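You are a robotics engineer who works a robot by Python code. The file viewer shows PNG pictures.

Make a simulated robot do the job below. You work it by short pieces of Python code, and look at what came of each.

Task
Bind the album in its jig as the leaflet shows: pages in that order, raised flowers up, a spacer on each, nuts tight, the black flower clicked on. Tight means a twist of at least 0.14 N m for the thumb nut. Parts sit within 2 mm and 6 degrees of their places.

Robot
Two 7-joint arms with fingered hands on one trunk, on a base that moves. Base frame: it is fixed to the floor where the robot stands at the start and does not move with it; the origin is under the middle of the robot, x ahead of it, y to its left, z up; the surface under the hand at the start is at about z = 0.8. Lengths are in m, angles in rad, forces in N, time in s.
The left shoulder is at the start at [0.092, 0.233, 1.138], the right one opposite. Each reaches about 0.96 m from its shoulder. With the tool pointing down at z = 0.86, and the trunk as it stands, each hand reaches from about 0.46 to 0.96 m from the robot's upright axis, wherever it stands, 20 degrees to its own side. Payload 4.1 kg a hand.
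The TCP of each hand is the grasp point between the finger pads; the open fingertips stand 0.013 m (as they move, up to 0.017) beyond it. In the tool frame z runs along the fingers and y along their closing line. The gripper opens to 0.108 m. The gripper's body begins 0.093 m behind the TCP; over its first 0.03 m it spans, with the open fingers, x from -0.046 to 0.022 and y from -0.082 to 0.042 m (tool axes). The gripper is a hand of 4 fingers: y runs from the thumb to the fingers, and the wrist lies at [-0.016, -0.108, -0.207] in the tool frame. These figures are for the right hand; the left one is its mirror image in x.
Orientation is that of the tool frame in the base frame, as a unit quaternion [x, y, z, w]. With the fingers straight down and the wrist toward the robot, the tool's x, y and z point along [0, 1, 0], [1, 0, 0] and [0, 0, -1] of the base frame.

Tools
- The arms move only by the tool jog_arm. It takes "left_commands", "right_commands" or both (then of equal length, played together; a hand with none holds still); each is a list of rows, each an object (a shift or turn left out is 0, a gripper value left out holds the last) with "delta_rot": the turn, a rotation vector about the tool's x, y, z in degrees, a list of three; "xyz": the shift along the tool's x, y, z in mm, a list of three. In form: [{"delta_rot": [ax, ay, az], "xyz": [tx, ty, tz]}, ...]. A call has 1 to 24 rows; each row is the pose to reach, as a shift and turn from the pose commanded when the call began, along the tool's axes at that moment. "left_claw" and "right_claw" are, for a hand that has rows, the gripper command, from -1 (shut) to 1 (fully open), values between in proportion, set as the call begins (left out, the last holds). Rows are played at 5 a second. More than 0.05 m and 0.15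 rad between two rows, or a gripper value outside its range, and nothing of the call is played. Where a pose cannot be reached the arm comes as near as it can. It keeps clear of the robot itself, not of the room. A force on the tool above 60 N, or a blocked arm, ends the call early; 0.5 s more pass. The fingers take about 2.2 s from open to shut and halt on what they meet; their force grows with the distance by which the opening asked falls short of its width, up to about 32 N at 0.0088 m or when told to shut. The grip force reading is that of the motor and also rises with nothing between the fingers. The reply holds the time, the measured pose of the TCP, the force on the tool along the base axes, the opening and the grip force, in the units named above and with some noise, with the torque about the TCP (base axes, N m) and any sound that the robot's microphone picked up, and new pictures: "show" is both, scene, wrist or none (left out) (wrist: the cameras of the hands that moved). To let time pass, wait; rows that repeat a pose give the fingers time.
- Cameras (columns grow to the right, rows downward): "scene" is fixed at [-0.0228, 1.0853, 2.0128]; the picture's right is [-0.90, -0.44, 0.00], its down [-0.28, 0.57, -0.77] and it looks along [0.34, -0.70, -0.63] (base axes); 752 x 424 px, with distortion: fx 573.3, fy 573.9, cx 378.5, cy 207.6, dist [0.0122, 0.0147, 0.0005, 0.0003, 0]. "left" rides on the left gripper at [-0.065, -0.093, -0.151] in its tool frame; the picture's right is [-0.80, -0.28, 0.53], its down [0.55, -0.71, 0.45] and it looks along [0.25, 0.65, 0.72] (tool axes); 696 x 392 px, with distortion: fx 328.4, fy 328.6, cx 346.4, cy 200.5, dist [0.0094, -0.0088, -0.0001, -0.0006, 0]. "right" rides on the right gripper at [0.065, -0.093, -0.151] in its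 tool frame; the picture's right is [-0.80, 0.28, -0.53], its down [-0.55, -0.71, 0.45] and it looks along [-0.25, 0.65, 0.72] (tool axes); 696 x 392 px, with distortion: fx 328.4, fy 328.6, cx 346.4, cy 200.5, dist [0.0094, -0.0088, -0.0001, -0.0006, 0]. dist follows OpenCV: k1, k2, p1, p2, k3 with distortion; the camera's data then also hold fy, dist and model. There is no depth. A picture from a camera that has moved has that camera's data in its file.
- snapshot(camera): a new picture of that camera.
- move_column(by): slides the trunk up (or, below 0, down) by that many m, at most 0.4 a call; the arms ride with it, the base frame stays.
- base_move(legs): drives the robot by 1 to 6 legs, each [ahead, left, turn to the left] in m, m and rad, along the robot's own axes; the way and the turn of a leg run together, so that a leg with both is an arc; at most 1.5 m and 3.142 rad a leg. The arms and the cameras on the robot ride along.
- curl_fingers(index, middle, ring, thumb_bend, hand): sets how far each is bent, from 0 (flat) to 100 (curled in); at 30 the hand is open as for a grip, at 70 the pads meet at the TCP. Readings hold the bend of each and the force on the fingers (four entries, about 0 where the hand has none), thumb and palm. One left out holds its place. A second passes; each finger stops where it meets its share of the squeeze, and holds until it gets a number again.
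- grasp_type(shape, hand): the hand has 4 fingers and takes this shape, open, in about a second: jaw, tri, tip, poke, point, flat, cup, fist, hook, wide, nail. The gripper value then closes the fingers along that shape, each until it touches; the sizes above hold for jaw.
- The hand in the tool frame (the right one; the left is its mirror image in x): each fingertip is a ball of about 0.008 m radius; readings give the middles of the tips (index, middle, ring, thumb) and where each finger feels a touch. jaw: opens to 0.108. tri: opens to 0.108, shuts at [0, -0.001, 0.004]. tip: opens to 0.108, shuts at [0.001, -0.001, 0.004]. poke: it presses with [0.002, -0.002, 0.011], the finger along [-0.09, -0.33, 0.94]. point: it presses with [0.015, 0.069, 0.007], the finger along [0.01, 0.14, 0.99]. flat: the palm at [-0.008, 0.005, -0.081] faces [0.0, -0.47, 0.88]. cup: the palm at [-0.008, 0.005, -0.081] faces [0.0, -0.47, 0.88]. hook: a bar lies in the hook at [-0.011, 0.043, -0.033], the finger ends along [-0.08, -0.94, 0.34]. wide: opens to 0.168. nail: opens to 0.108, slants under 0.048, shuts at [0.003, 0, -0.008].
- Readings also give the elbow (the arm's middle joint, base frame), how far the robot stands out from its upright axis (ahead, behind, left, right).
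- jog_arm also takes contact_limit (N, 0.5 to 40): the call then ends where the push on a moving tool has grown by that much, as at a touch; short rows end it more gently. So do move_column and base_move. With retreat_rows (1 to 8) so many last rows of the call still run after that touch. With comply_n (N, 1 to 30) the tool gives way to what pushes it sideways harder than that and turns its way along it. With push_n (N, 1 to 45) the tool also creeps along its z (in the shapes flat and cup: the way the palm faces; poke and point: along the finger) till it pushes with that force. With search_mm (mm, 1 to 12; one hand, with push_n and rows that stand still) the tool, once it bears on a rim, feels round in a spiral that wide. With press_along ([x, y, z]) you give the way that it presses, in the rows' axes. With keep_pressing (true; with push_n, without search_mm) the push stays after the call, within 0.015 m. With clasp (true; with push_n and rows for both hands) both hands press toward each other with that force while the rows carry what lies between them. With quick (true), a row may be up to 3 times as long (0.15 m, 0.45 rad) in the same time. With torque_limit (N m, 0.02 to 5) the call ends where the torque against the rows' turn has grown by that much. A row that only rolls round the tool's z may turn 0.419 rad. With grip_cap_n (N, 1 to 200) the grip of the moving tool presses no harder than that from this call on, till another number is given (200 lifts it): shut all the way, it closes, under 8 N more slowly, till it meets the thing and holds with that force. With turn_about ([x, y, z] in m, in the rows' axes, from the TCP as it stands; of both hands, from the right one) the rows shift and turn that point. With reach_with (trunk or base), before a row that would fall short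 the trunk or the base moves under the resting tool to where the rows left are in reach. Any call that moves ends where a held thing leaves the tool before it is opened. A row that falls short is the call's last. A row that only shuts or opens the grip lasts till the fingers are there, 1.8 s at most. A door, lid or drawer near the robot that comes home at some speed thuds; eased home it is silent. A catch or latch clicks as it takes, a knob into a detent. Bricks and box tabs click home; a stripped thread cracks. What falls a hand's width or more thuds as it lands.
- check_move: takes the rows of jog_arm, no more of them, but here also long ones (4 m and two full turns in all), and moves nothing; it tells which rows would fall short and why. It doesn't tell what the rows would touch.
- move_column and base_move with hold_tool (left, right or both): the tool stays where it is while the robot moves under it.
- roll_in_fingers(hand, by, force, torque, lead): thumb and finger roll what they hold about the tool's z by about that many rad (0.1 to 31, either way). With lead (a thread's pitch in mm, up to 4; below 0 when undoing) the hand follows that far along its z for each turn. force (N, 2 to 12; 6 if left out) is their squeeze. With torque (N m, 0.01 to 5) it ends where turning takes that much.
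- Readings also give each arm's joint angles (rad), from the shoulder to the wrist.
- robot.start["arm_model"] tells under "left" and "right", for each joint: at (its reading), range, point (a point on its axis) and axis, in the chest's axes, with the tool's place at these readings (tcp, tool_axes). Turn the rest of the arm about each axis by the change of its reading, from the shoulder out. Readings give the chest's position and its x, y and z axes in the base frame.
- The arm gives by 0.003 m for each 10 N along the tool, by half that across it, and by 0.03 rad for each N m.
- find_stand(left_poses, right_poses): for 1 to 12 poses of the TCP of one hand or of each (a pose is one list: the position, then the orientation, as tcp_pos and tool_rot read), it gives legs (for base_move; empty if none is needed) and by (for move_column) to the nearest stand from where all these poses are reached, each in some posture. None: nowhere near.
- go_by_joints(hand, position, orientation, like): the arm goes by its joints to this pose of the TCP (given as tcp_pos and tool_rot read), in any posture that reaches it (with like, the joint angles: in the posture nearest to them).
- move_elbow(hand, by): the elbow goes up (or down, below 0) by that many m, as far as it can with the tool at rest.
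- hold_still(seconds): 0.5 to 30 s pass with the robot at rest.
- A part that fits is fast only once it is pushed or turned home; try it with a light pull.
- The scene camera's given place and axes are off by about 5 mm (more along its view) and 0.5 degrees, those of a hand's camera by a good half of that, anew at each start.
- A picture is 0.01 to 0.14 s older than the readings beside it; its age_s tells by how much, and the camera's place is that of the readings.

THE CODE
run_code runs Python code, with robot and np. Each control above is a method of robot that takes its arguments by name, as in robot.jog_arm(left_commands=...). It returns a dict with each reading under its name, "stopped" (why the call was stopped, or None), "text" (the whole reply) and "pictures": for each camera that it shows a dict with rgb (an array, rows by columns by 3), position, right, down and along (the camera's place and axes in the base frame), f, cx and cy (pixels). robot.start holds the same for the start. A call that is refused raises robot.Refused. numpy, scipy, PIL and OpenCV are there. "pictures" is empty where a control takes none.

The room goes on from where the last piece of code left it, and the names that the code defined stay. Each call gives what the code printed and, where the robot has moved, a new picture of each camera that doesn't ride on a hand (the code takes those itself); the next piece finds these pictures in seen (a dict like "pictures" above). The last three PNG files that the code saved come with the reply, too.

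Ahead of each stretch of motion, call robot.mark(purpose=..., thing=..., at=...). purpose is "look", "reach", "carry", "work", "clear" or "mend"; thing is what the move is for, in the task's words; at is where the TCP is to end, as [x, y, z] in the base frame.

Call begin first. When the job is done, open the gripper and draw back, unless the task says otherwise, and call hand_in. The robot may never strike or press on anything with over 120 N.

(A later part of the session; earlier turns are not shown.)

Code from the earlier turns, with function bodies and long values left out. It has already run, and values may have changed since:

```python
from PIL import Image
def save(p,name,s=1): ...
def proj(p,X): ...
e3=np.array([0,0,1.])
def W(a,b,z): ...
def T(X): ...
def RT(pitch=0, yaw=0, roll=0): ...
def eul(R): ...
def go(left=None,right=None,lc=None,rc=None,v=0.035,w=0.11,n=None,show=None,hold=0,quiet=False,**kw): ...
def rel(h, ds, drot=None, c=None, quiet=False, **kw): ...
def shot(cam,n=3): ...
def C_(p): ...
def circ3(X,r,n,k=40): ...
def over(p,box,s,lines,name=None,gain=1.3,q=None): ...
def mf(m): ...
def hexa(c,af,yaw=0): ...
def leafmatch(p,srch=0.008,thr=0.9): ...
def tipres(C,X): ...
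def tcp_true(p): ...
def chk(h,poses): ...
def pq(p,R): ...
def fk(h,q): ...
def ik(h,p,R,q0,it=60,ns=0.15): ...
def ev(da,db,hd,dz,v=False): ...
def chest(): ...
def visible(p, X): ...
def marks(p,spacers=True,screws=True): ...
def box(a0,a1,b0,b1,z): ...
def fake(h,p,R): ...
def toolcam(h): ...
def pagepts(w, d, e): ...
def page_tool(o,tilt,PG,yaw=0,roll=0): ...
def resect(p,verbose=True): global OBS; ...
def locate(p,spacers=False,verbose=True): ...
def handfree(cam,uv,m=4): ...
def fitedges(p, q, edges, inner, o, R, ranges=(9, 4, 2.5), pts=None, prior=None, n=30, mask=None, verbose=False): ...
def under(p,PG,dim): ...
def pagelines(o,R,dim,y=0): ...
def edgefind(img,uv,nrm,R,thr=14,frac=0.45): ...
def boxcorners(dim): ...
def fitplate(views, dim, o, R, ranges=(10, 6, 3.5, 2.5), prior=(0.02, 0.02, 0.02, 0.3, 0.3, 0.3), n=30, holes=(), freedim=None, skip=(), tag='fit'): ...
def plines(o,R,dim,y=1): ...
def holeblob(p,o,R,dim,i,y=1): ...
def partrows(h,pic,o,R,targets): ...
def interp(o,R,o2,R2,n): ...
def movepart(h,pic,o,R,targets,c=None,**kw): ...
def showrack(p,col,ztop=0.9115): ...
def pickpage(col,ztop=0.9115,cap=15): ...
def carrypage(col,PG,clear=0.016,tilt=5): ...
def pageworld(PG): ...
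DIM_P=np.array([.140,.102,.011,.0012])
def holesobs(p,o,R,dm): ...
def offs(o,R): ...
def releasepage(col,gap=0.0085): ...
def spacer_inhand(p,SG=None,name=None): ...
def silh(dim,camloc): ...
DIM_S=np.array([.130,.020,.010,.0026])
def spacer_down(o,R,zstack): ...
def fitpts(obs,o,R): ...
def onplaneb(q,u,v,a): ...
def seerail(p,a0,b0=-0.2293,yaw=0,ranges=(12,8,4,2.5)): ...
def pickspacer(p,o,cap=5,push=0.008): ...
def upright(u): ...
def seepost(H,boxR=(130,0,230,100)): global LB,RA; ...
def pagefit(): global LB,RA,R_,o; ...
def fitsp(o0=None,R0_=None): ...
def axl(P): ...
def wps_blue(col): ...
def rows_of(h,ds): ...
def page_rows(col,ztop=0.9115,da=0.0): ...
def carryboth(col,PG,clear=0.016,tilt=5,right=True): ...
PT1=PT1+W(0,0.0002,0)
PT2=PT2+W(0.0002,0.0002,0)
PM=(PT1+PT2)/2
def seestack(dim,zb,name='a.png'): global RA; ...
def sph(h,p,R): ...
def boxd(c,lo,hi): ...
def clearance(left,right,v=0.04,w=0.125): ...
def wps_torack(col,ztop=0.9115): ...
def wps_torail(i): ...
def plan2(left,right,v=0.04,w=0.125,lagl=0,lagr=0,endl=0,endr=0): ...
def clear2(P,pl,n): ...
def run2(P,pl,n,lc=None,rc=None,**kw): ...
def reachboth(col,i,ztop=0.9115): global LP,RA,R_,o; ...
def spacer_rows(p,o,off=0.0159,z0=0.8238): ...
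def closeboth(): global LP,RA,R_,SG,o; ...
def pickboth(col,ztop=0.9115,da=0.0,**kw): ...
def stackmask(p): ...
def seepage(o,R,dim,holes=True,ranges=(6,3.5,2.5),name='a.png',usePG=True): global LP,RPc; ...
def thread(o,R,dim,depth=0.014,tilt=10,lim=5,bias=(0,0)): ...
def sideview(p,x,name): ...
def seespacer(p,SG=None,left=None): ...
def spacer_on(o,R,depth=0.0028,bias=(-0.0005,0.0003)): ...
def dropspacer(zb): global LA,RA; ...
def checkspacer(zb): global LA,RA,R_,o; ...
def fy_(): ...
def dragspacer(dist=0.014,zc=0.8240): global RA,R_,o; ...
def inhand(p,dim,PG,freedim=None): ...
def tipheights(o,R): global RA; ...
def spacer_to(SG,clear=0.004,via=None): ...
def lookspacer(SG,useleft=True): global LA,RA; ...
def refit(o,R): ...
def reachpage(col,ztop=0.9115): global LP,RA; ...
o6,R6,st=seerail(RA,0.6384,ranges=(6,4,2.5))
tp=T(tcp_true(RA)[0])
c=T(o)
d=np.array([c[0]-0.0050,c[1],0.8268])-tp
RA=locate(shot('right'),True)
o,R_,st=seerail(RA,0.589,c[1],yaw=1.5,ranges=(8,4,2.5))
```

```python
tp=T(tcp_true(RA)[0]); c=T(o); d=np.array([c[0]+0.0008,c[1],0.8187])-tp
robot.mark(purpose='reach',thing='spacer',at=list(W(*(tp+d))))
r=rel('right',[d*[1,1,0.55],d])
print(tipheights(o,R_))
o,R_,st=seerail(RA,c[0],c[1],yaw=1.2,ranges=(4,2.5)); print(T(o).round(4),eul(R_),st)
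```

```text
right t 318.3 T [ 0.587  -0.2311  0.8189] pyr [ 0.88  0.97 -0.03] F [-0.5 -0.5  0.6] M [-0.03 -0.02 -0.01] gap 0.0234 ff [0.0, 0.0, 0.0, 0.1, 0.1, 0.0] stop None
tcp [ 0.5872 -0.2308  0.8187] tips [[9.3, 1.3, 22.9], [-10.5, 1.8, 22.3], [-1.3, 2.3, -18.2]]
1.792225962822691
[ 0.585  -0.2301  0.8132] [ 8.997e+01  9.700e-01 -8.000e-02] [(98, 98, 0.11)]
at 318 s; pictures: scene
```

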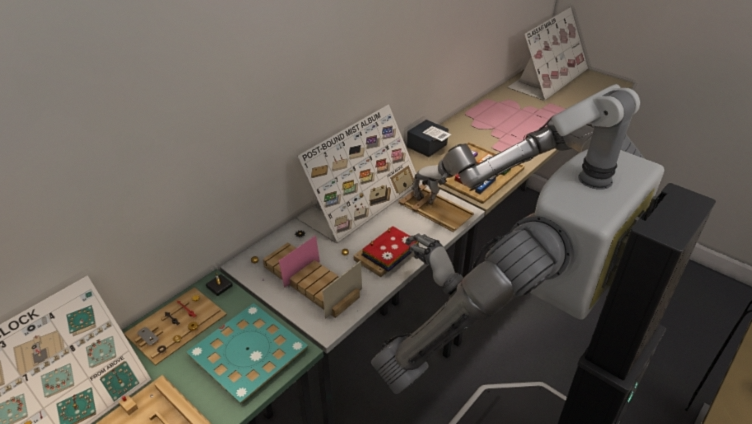

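```python
r=rel('right',[(0,0,0)]*5,c=-1,grip_cap_n=4)
h=tipheights(o,R_); print(h)
o,R_,st=seerail(RA,T(o)[0]+0.001,T(o)[1],yaw=1,ranges=(4,2.5)); print(T(o).round(4),eul(R_),st)
ff=r['right_finger forces']
if min(ff[0],ff[1])>1.2 and ff[4]>3 and 1.2<h<2.7:
    tp,tR=tcp_true(RA); SG=(tR.T@(o-tp),tR.T@R_)
    robot.mark(purpose='carry',thing='spacer',at=list(PM+e3*0.003))
    r=rel('right',[(0,0,0.004),(0,0.001,0.012)])
    RA=locate(shot('right'),True,verbose=False); o,R_,SG=seespacer(RA,SG)
over(RA,(130,60,480,362),3,plines(o,R_,DIM_S),'b.png')
```

```text
right t 319.7 T [ 0.587  -0.2308  0.8192] pyr [ 0.91  0.97 -0.  ] F [ 0.3 -0.1  0.1] M [ 0.01 -0.02 -0.03] gap 0.0126 ff [3.1, 2.5, 0.0, 0.1, 5.4, 0.0] stop None
  extra {'right_touch': [[0.0092, 0.0091, 0.0049], [-0.0092, 0.0094, 0.0048], None, [-0.0004, -0.0108, 0.0037]]}
tcp [ 0.5872 -0.2305  0.819 ] tips [[9.6, 1.6, 17.5], [-9.8, 0.6, 17.2], [-0.4, 1.7, -14.7]]
1.3188324198451549
[ 0.5864 -0.2296  0.8121] [ 8.998e+01  2.100e+00 -4.000e-02] [(96, 93, 0.1)]
right t 320.5 T [ 0.5858 -0.23    0.8302] pyr [ 0.89  1.08 -0.03] F [1.4 0.2 0. ] M [0. 0. 0.] gap 0.0127 ff [3.1, 2.4, 0.0, 0.0, 5.5, 0.0] stop None
  extra {'right_touch': [[0.0086, 0.009, 0.0044], [-0.0083, 0.0093, 0.0053], None, [0.0004, -0.0109, 0.0038]]}
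spacer in hand [ 0.9 -0.9  6.9] [1.87 1.24 0.31] [(103, 102, 0.08)] 1 | world [89.03  2.32  0.29] R [  39.1 -274.1  -39.3] L [  35.7 -273.7  -38.9]
at 321 s; pictures: scene, b.png
```

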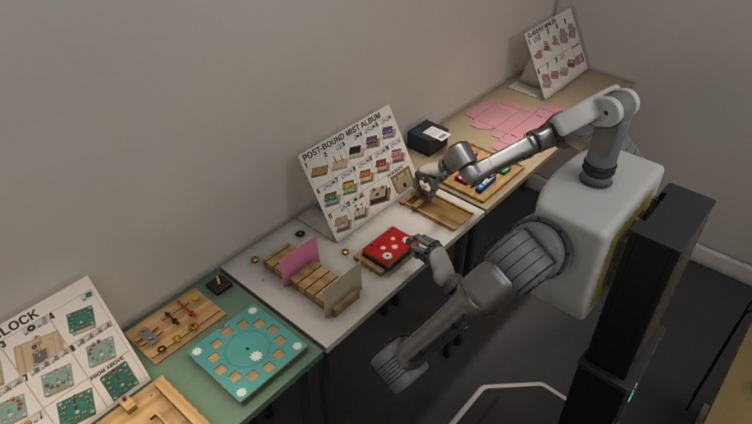

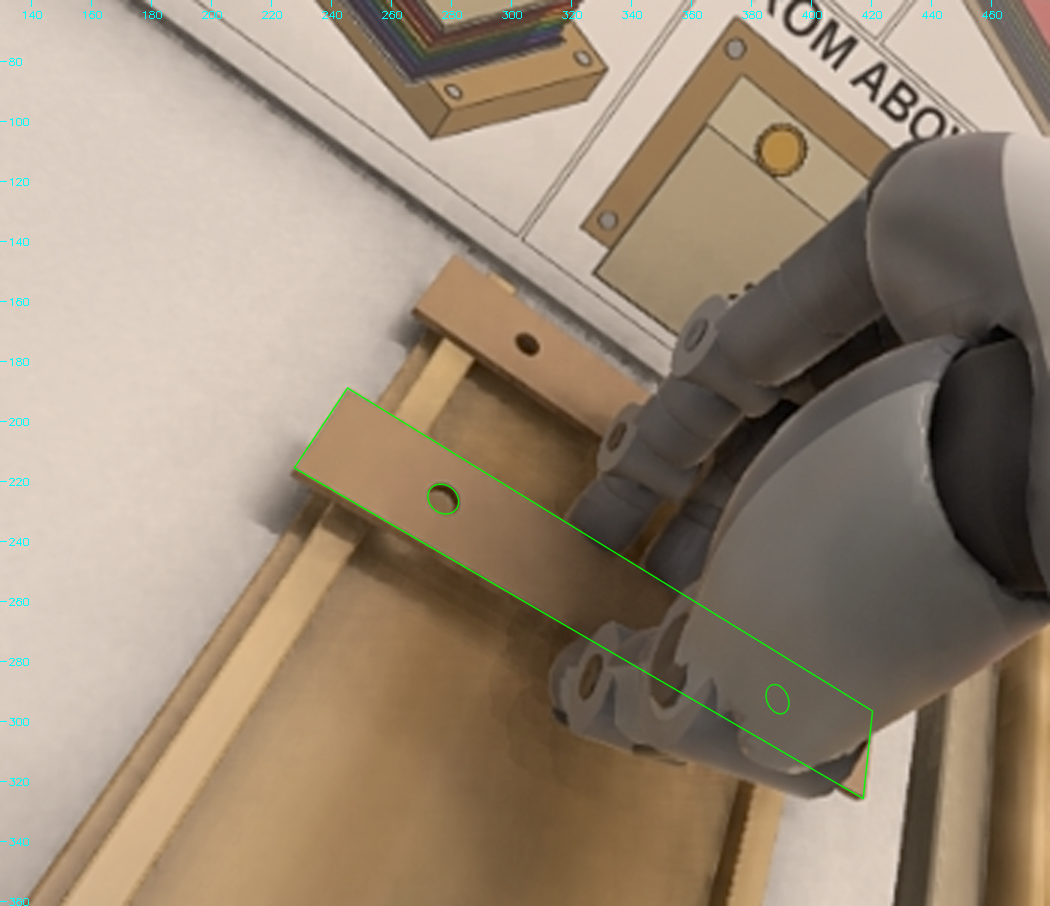

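```python
r=spacer_to(SG,0.0055)
o,R_,SG=lookspacer(SG)
```

```text
right t 323.4 T [0.5496 0.0455 0.8755] pyr [ 1.86 -1.82 -0.43] F [ 0.4 -0.3 -1.1] M [ 0.02 -0.   -0.03] gap 0.0125 ff [2.9, 2.4, 0.1, 0.1, 5.3, 0.0] stop None
  extra {'right_touch': [[0.0091, 0.0097, 0.0038], [-0.0091, 0.0085, 0.0051], None, [-0.0001, -0.0105, 0.0037]]}
spacer in hand [ 0.9 -0.9  6.7] [1.38 1.2  0.07] [(105, 104, 0.06)] 1 | world [90.42 -0.6  -0.27] R [1.7 0.6 6.5] L [2.4 1.1 6.1]
refit [ 0.9 -1.3  5.9] [1.87 1.34 0.14] [(106, 104, 0.11), (224, 217, 0.15)] | world [89.93 -0.47 -0.19] R [1.4 0.7 7.2] L [1.8 1.2 6.9]
at 323 s; pictures: scene, a.png
```

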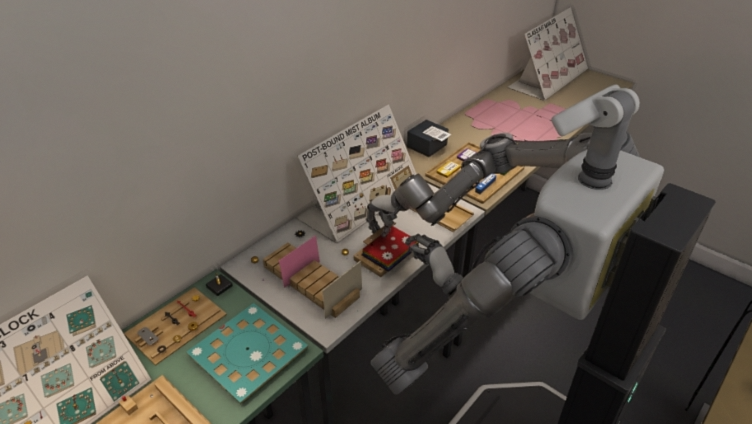

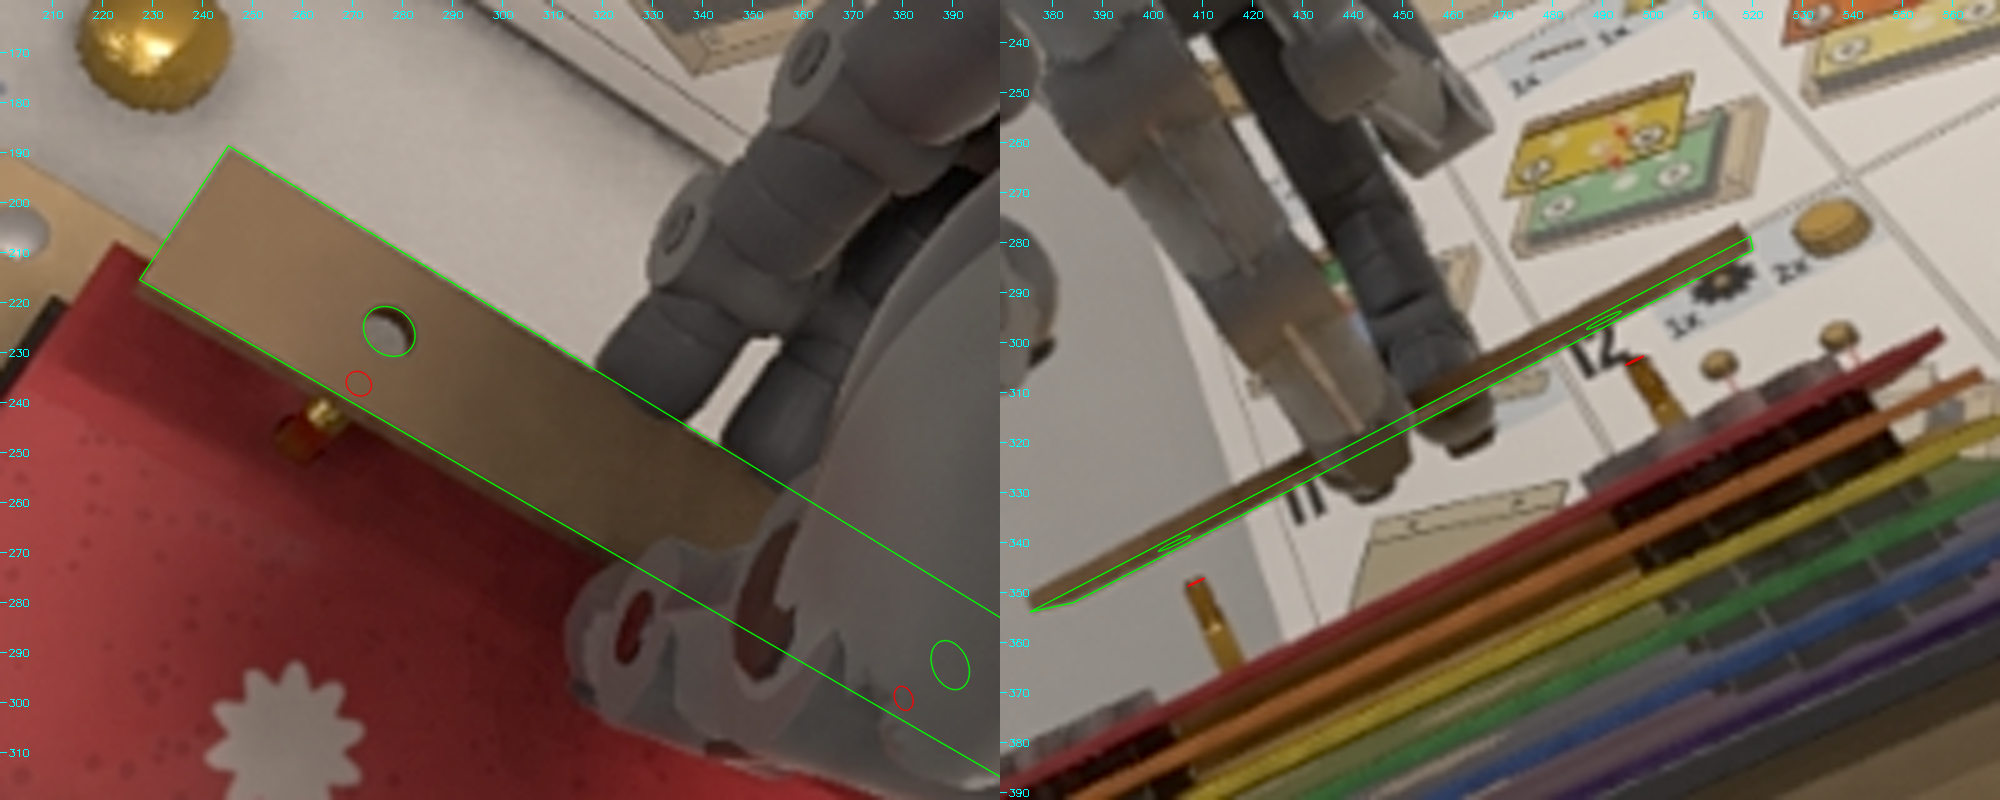

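```python
r=spacer_on(o,R_,depth=0.0037,bias=(-0.0008,0.0003))
o,R_,SG=lookspacer(SG)
```

```text
right t 324.8 T [0.5461 0.047  0.8678] pyr [ 1.87 -1.25 -0.4 ] F [-0.9  0.1  2.1] M [ 0.01  0.   -0.02] gap 0.0129 ff [3.1, 2.5, 0.0, 0.1, 5.6, 0.1] stop stopped in row 4 (right hand): the force on the tool changed by as much as was asked; the commanded pose now lies on the row's line, as far along as the tool got
  extra {'right_touch': [[0.0092, 0.0088, 0.0057], [-0.0095, 0.0092, 0.005], None, [-0.0001, -0.0116, 0.0044]], 'stopped in row 4 (right hand)': "the force on the tool changed by as much as was asked; the commanded pose now lies on the row's line, as far along as the tool got"}
spacer in hand [ 0.8 -1.3  5.8] [1.63 1.5  0.64] [(105, 102, 0.07)] 1 | world [90.22  0.23  0.31] R [-1.7  0.7 -0. ] L [-2.2  1.2  0.4]
refit [ 0.9 -1.6  5.1] [1.96 1.3  0.11] [(105, 102, 0.1), (219, 197, 0.12)] | world [ 8.988e+01  1.000e-02 -2.100e-01] R [-2.2  0.7  1. ] L [-2.4  1.2  0.7]
at 325 s; pictures: scene, a.png
```

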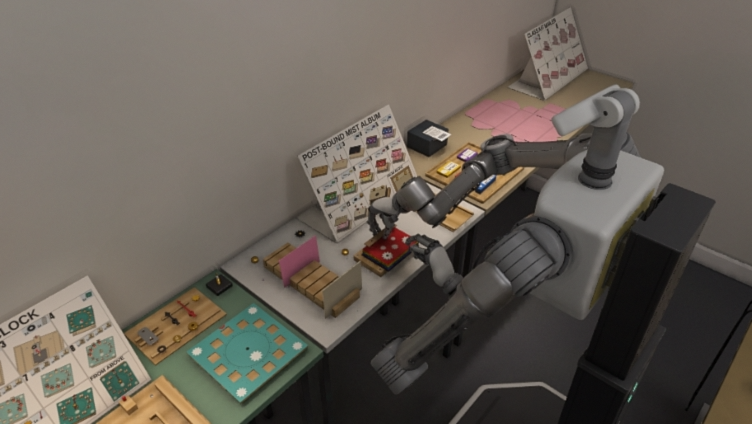

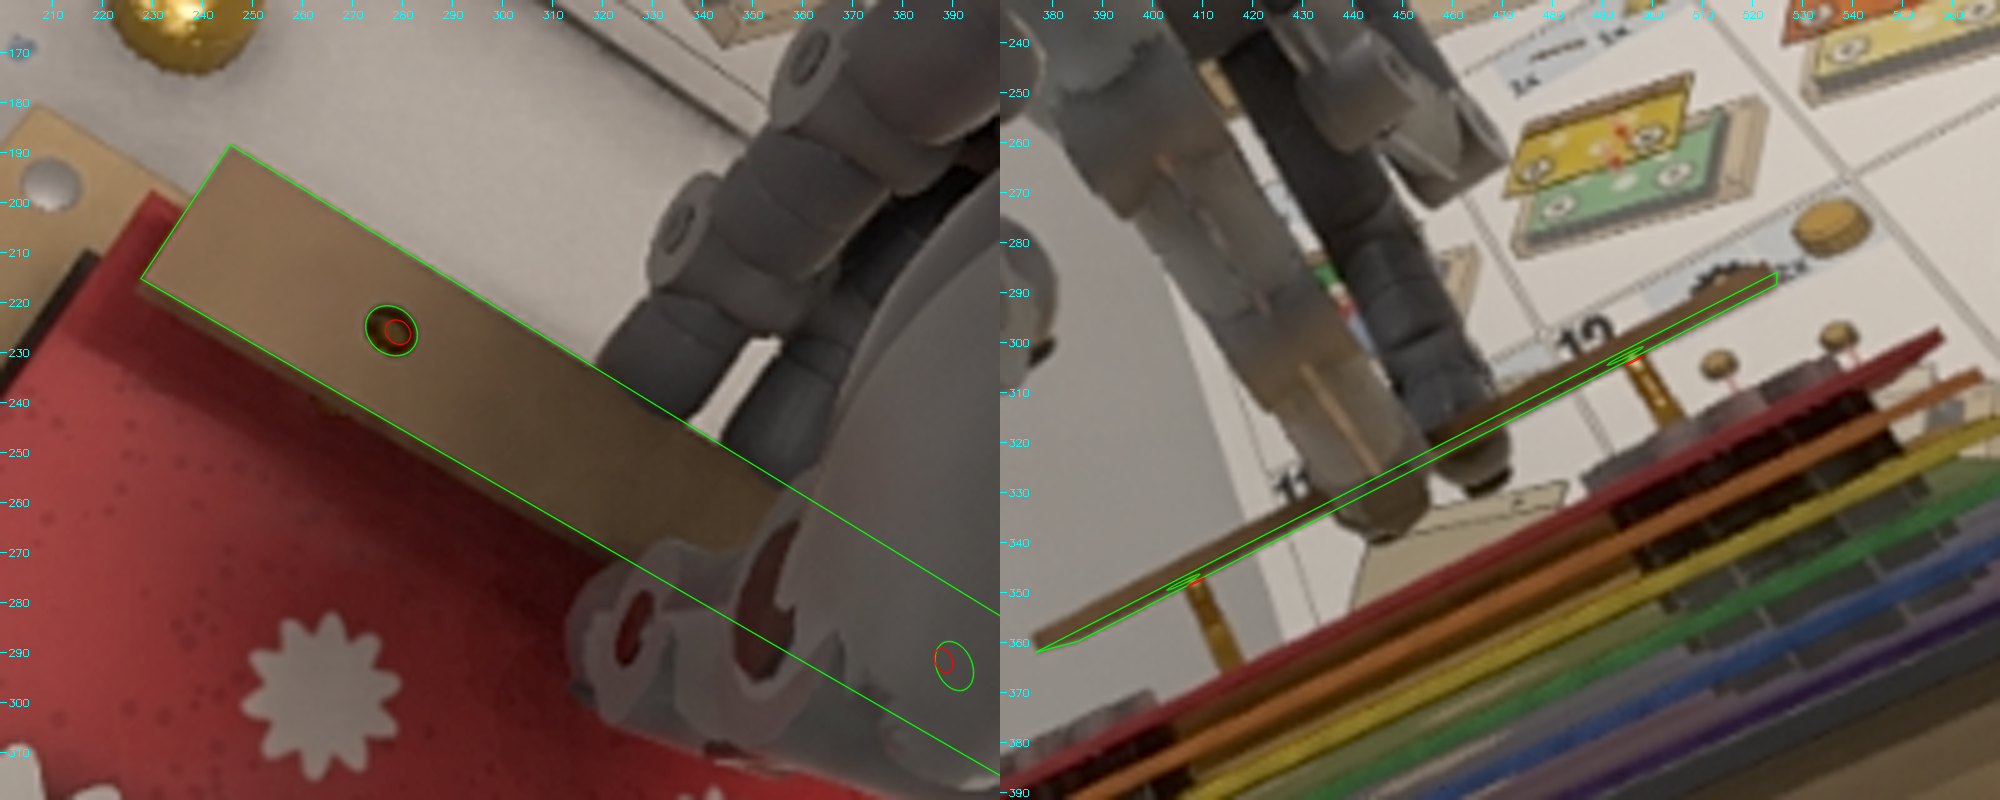

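```python
r=rel('right',[(0,0,0.0016),(0.0013,-0.0005,0.002)])
o,R_,SG=lookspacer(SG)
```

```text
right t 325.5 T [0.5456 0.0453 0.8702] pyr [ 1.71 -1.36 -0.4 ] F [-0.3  0.6  0.6] M [ 0.02 -0.01 -0.01] gap 0.0129 ff [2.8, 2.9, 0.0, 0.0, 5.6, 0.0] stop None
  extra {'right_touch': [[0.009, 0.0088, 0.0048], [-0.0083, 0.0094, 0.0048], None, [-0.0003, -0.0106, 0.0035]]}
spacer in hand [ 0.9 -1.7  5.4] [ 1.63  1.18 -0.22] [(106, 104, 0.07)] 1 | world [90.04 -0.16 -0.58] R [-1.6 -0.3  3.3] L [-1.6  0.2  2.5]
refit [ 0.9 -1.4  6. ] [ 1.6   1.13 -0.31] [(106, 104, 0.08), (215, 208, 0.09)] | world [90.07 -0.2  -0.67] R [-1.3 -0.2  2.8] L [-1.2  0.3  1.9]
at 326 s; pictures: scene, a.png
```

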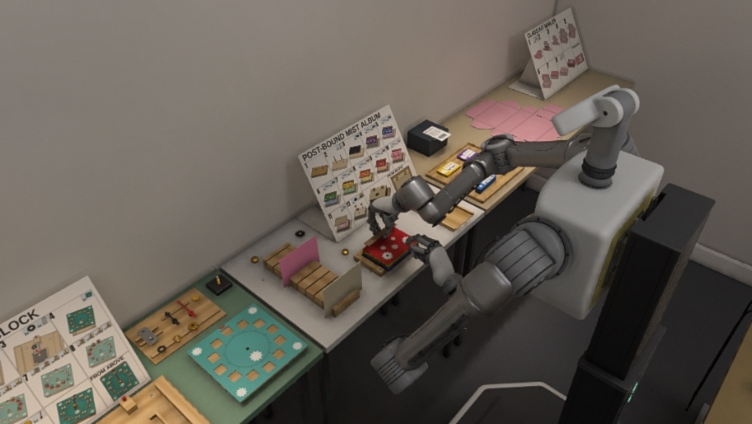

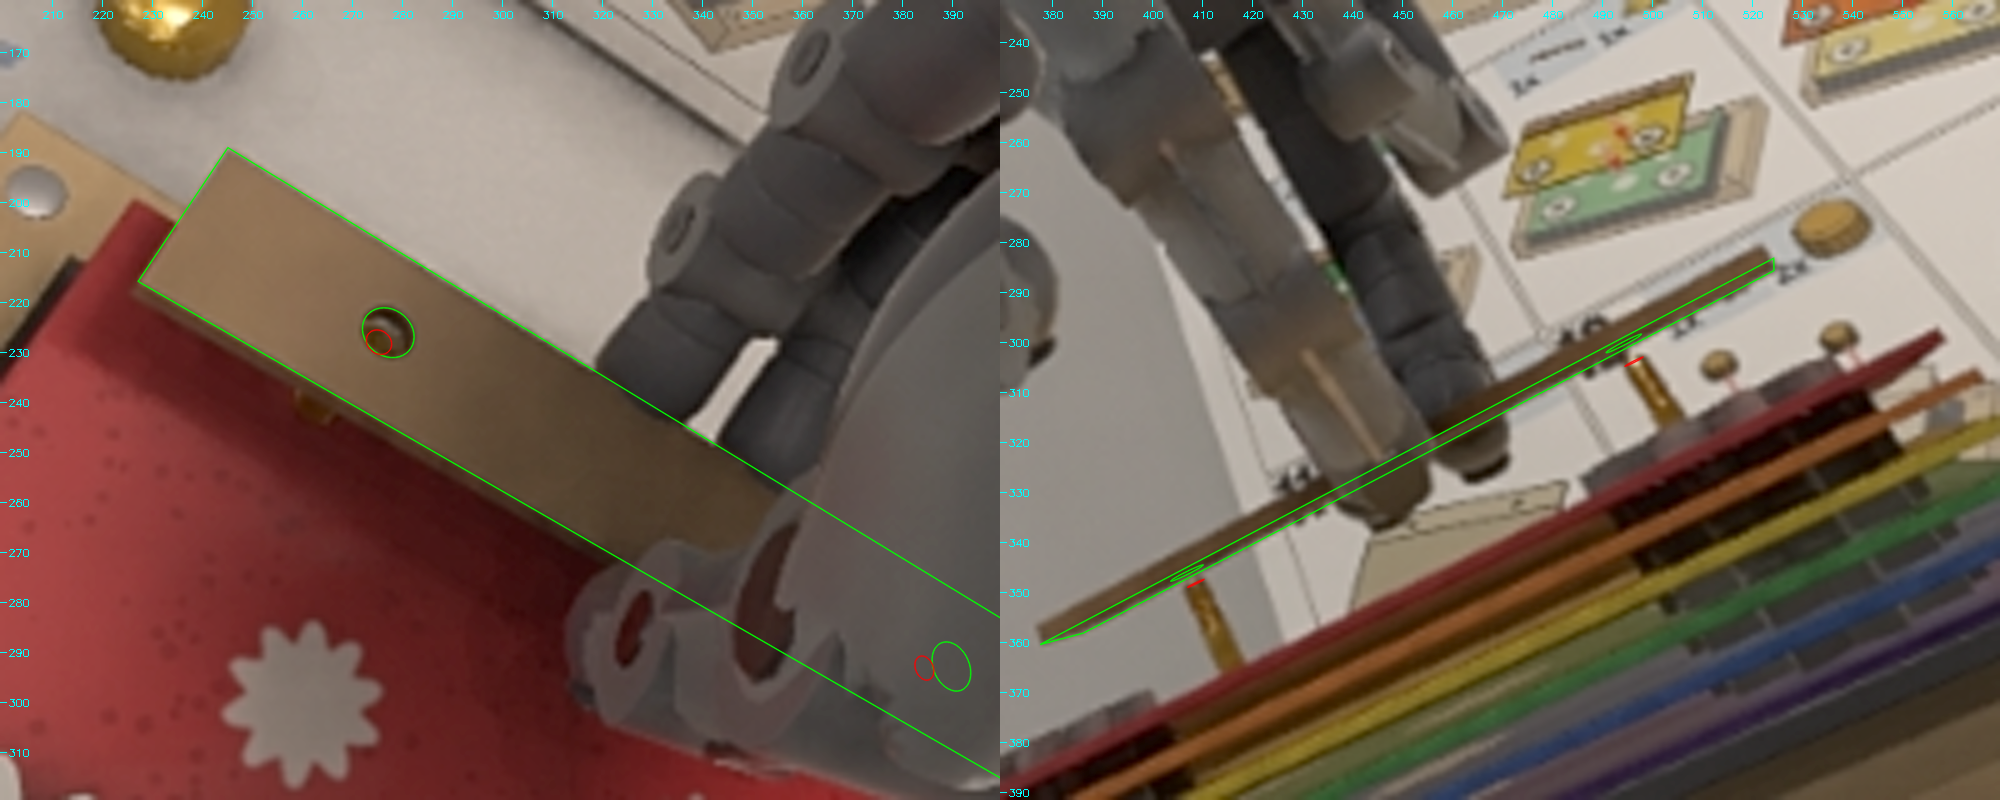

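```python
r=spacer_on(o,R_,depth=0.0037,bias=(-0.0003,0.0002))
o,R_,SG=lookspacer(SG)
```

```text
right t 326.8 T [0.548  0.0465 0.8637] pyr [ 1.69 -1.3   0.39] F [-0.1 -0.5  0.2] M [0.02 0.03 0.03] gap 0.013 ff [2.8, 2.8, 0.0, 0.0, 5.5, 0.0] stop None
  extra {'right_touch': [[0.0088, 0.0084, 0.0056], [-0.009, 0.0084, 0.0041], None, [0.0003, -0.0107, 0.0046]]}
spacer in hand [ 0.9 -1.5  5.9] [ 1.34  1.24 -0.24] [(105, 103, 0.05)] 1 | world [ 9.034e+01 -6.000e-02  1.000e-01] R [-0.9 -0.1 -3.8] L [-1.   0.4 -3.7]
refit [ 0.9 -1.3  6.2] [ 1.65  1.23 -0.38] [(106, 105, 0.07), (224, 211, 0.11)] | world [ 9.003e+01 -7.000e-02 -3.000e-02] R [-0.7 -0.1 -4. ] L [-0.9  0.4 -4. ]
at 327 s; pictures: scene, a.png
```

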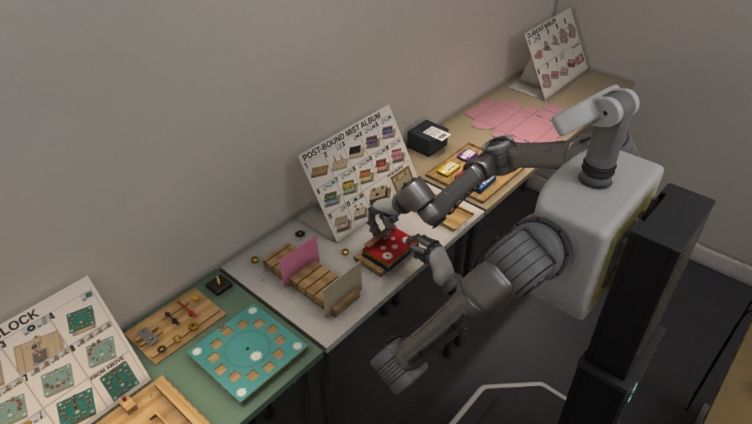

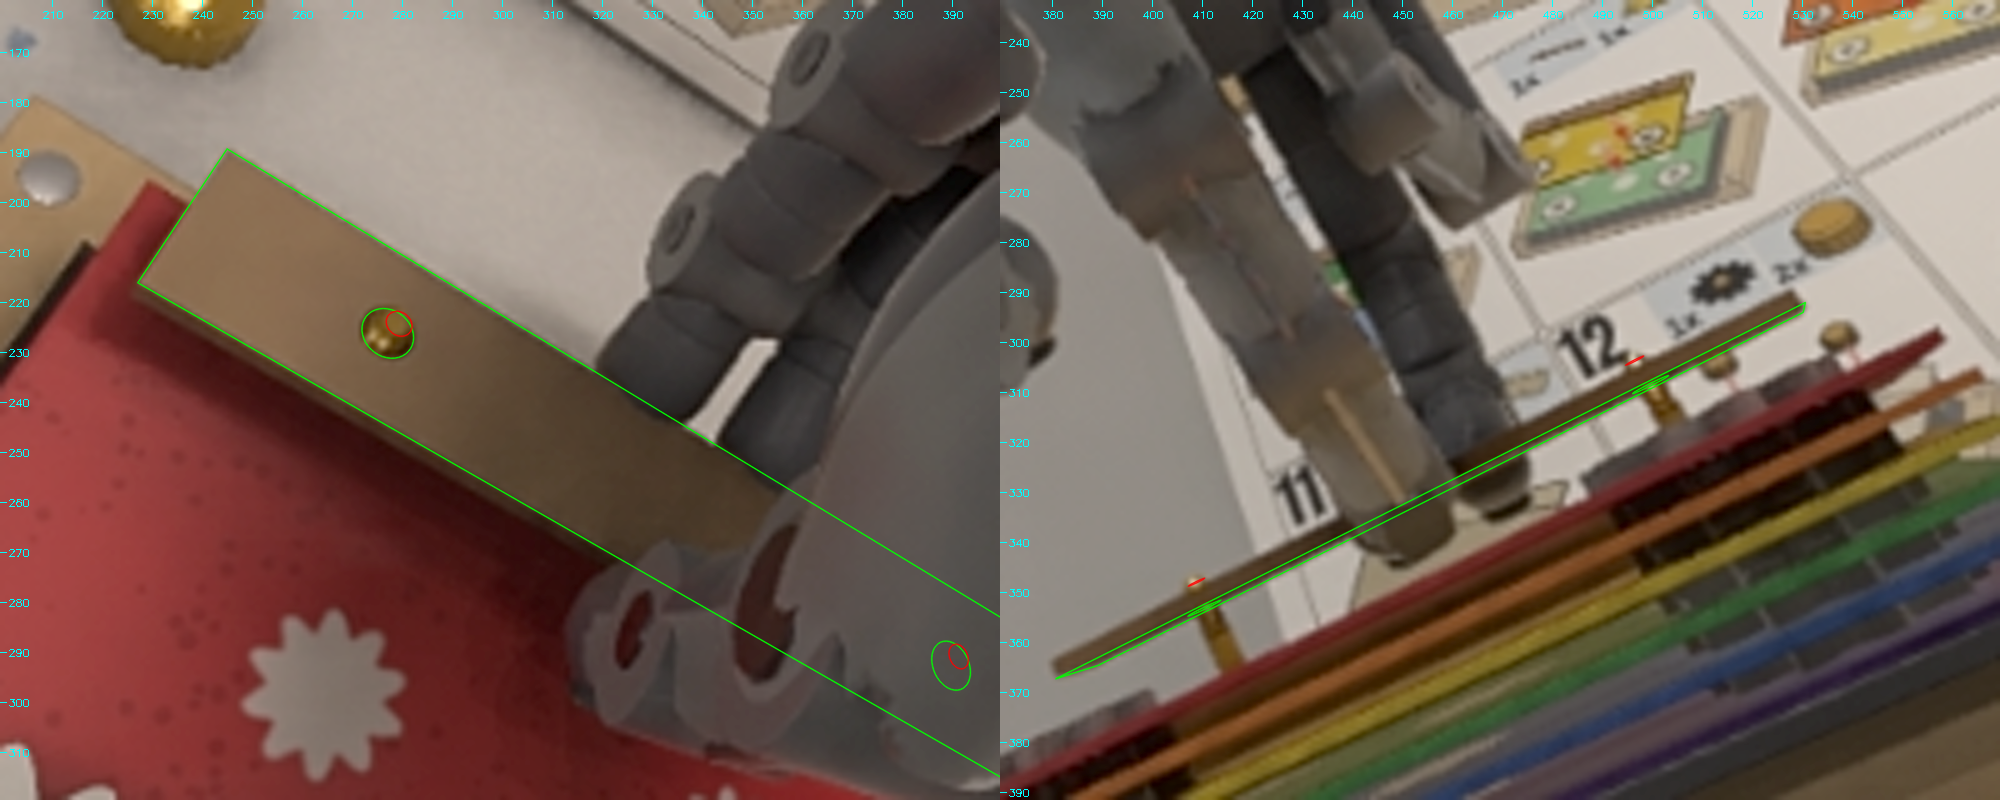

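```python
dropspacer(0.8458)
```

```text
right t 328.4 T [0.548  0.0464 0.8636] pyr [ 1.68 -1.3   0.39] F [ 0.1 -0.1 -0.1] M [-0.01 -0.01  0.02] gap 0.0248 ff [0.0, 0.0, 0.0, 0.0, 0.1, 0.1] stop None
at 328 s; pictures: scene, a.png
```

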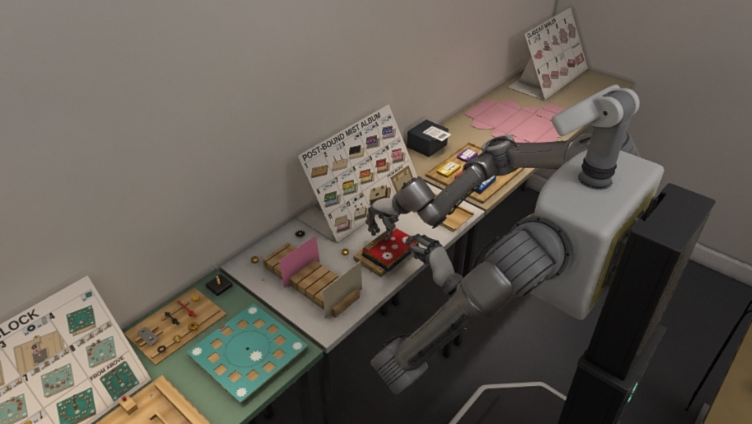

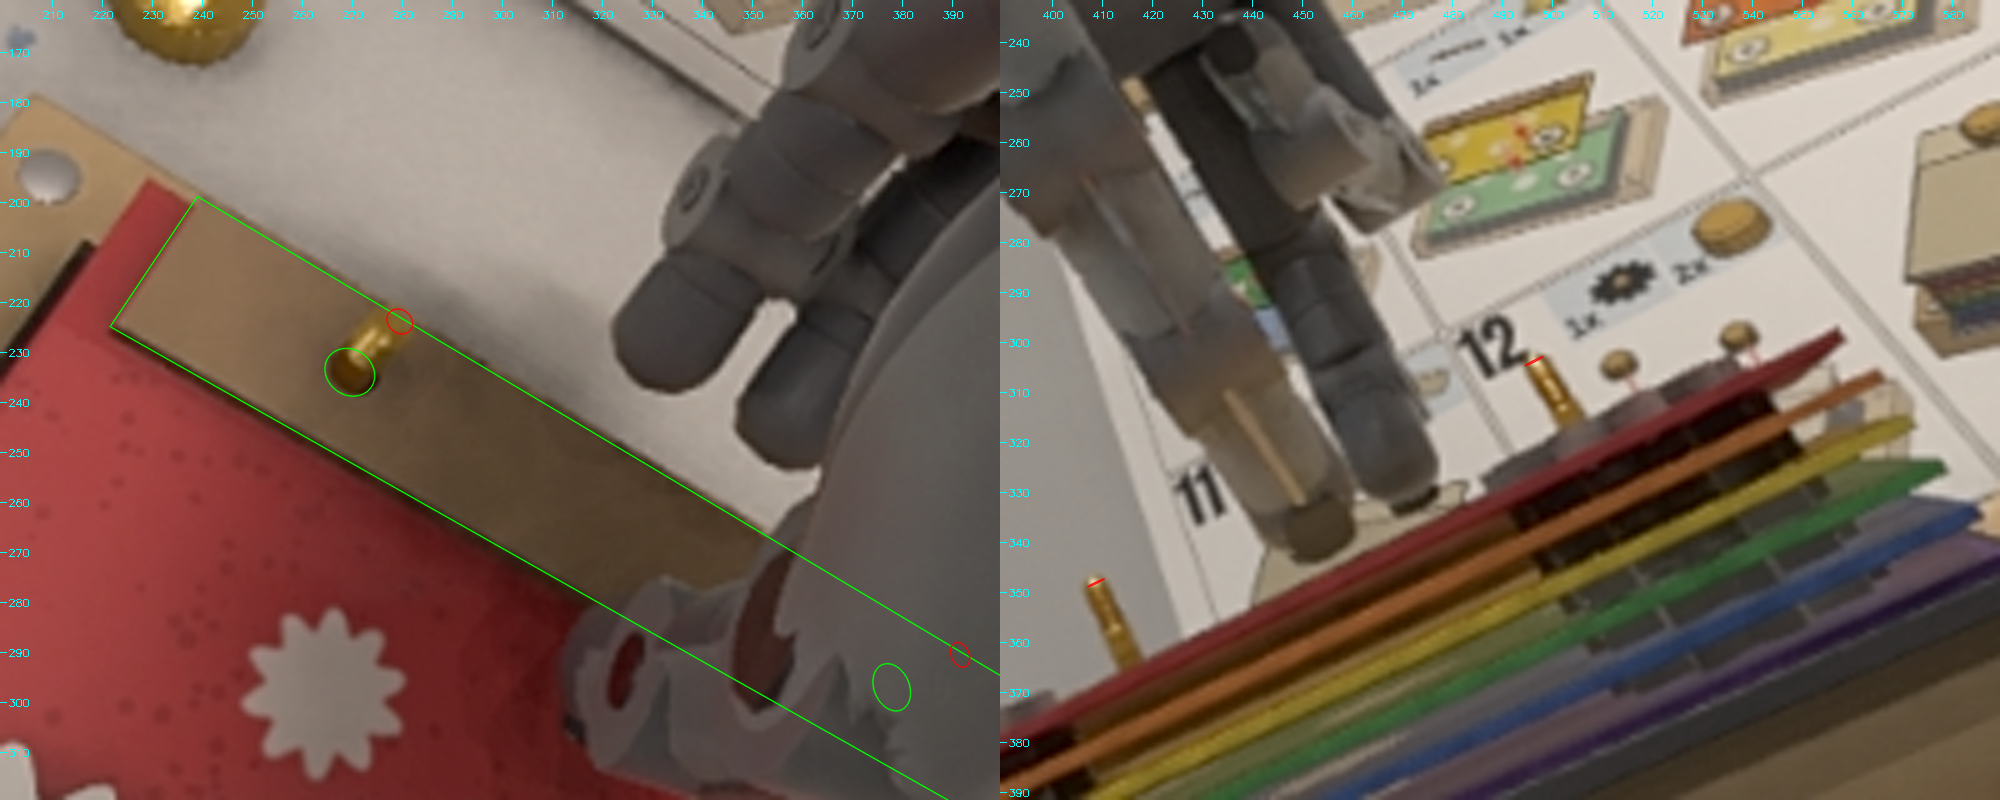

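```python
reachpage('pink')
```

```text
[[ 43  50  36  34  61  92 102 107 116 132 153 176 200 224 238 243]
 [134 134 123 104  84  72  65  61  55  51  52  53  53  52  23   7]
 [  0  14  18  26  43  62  84  93  93  93  93  93  93  93  93  93]]
left t 332.8 T [0.6492 0.2832 0.9394] pyr [-0.89 -0.04 -0.08] F [ 0.1  0.1 -0.1] M [-0.03 -0.02 -0.02] gap 0.0085 ff [0.1, 0.0, 0.1, 0.0, 0.0, 0.0] stop None
right t 332.8 T [ 0.5475 -0.1124  0.8976] pyr [-2.000e-01  1.502e+01  1.000e-02] F [-0.  -1.1 -0.4] M [0.01 0.04 0.01] gap 0.0248 ff [0.0, 0.0, 0.0, 0.1, 0.1, 0.1] stop None
resect right 27 rms 0.18 [1.  0.6 1.1] [-0.11  0.03  0.  ]
at 333 s; pictures: scene, a.png, b.png
```

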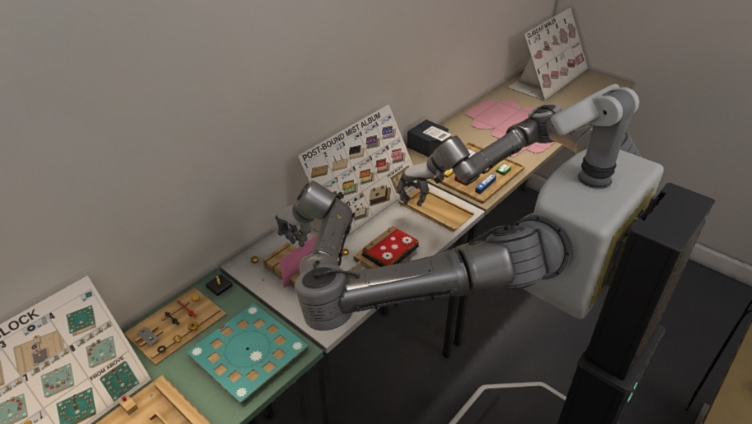

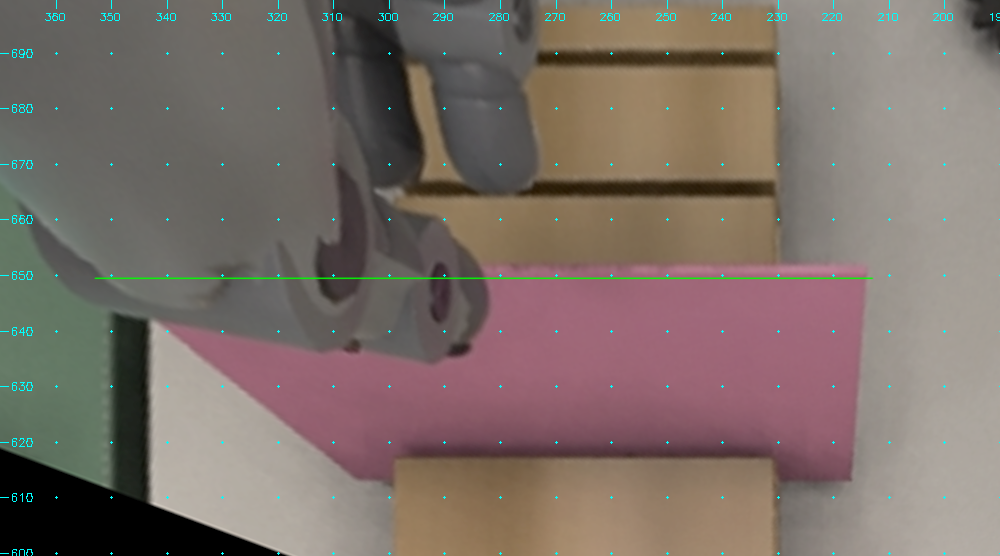

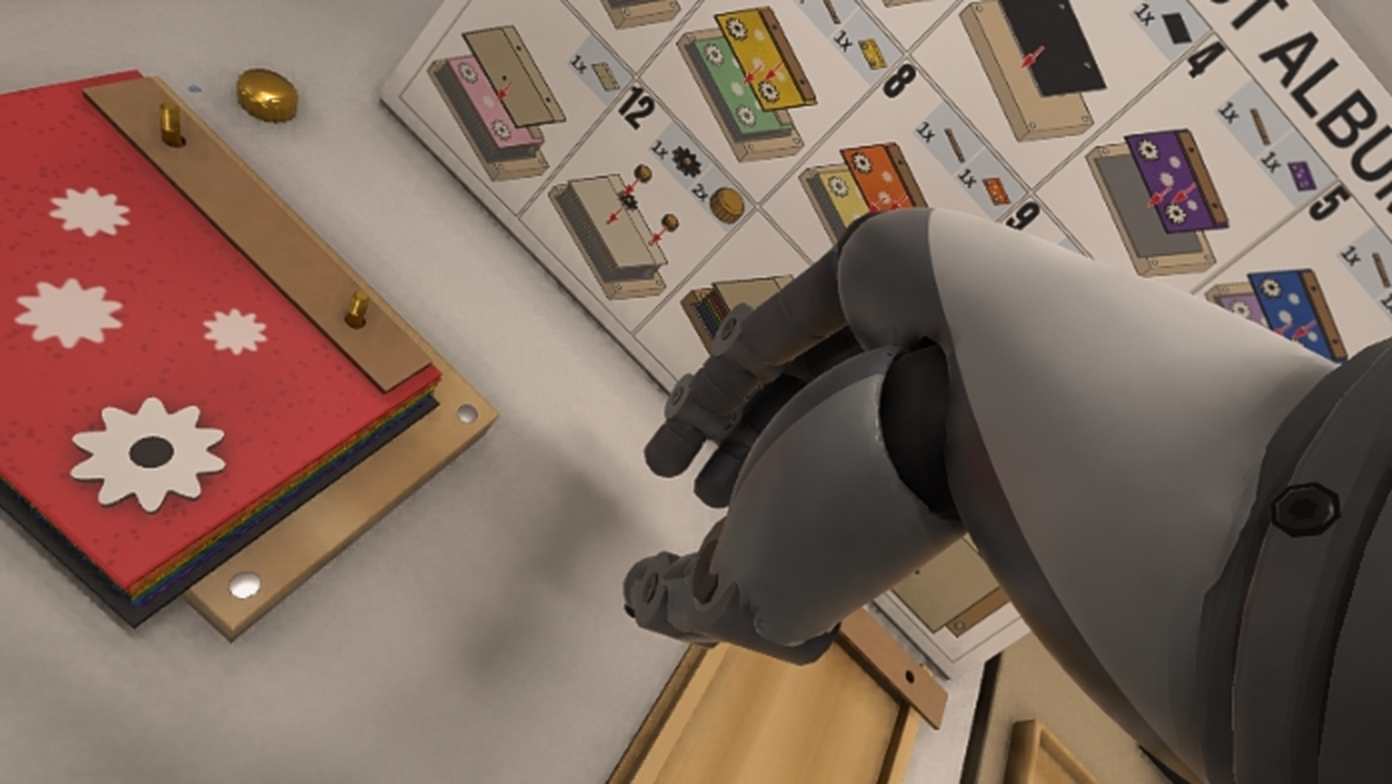

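```python
def showtips(p,name='b.png'):
    ims=[]
    for P in (PT1,PT2):
        u,v=np.round(proj(C_(p),P)[0]).astype(int)
        ims.append(over(p,(u-14,v-12,u+14,v+20),22,[(circ3(P,.0018,e3),(255,0,0)),(np.array([P,P+W(0.002,0,0)]),(0,255,0)),(np.array([P,P+W(0,0.002,0)]),(0,0,255))]))
    Image.fromarray(np.hstack(ims)).save(name)
showtips(RA)
robot.mark(purpose='reach',thing='pink page',at=list(W(0.651,0.2828,0.906)))
r=rel('left',page_rows('pink',0.9115,da=0.0013),contact_limit=4)
if not r['stopped']:
    r=rel('left',[(0,0,0)]*4,c=-1)
LP=shot('left'); save(LP,'a.png',2)
```

```text
left t 334.6 T [0.6514 0.2829 0.9057] pyr [-0.95 -0.02 -0.14] F [-0.4  0.1  0.5] M [ 0.01  0.   -0.01] gap 0.0085 ff [0.0, 0.1, 0.1, 0.0, 0.0, 0.1] stop None
left t 336.1 T [0.6513 0.2831 0.9057] pyr [-0.92  0.01 -0.12] F [0.1 0.  0.2] M [-0.02 -0.04  0.02] gap 0.0 ff [8.0, 4.7, 0.0, 0.1, 12.8, 0.1] stop None
  extra {'left_touch': [[-0.0096, 0.0001, 0.0042], [0.01, -0.0006, 0.003], None, [-0.0012, -0.001, 0.0026]]}
at 336 s; pictures: scene, b.png, a.png
```

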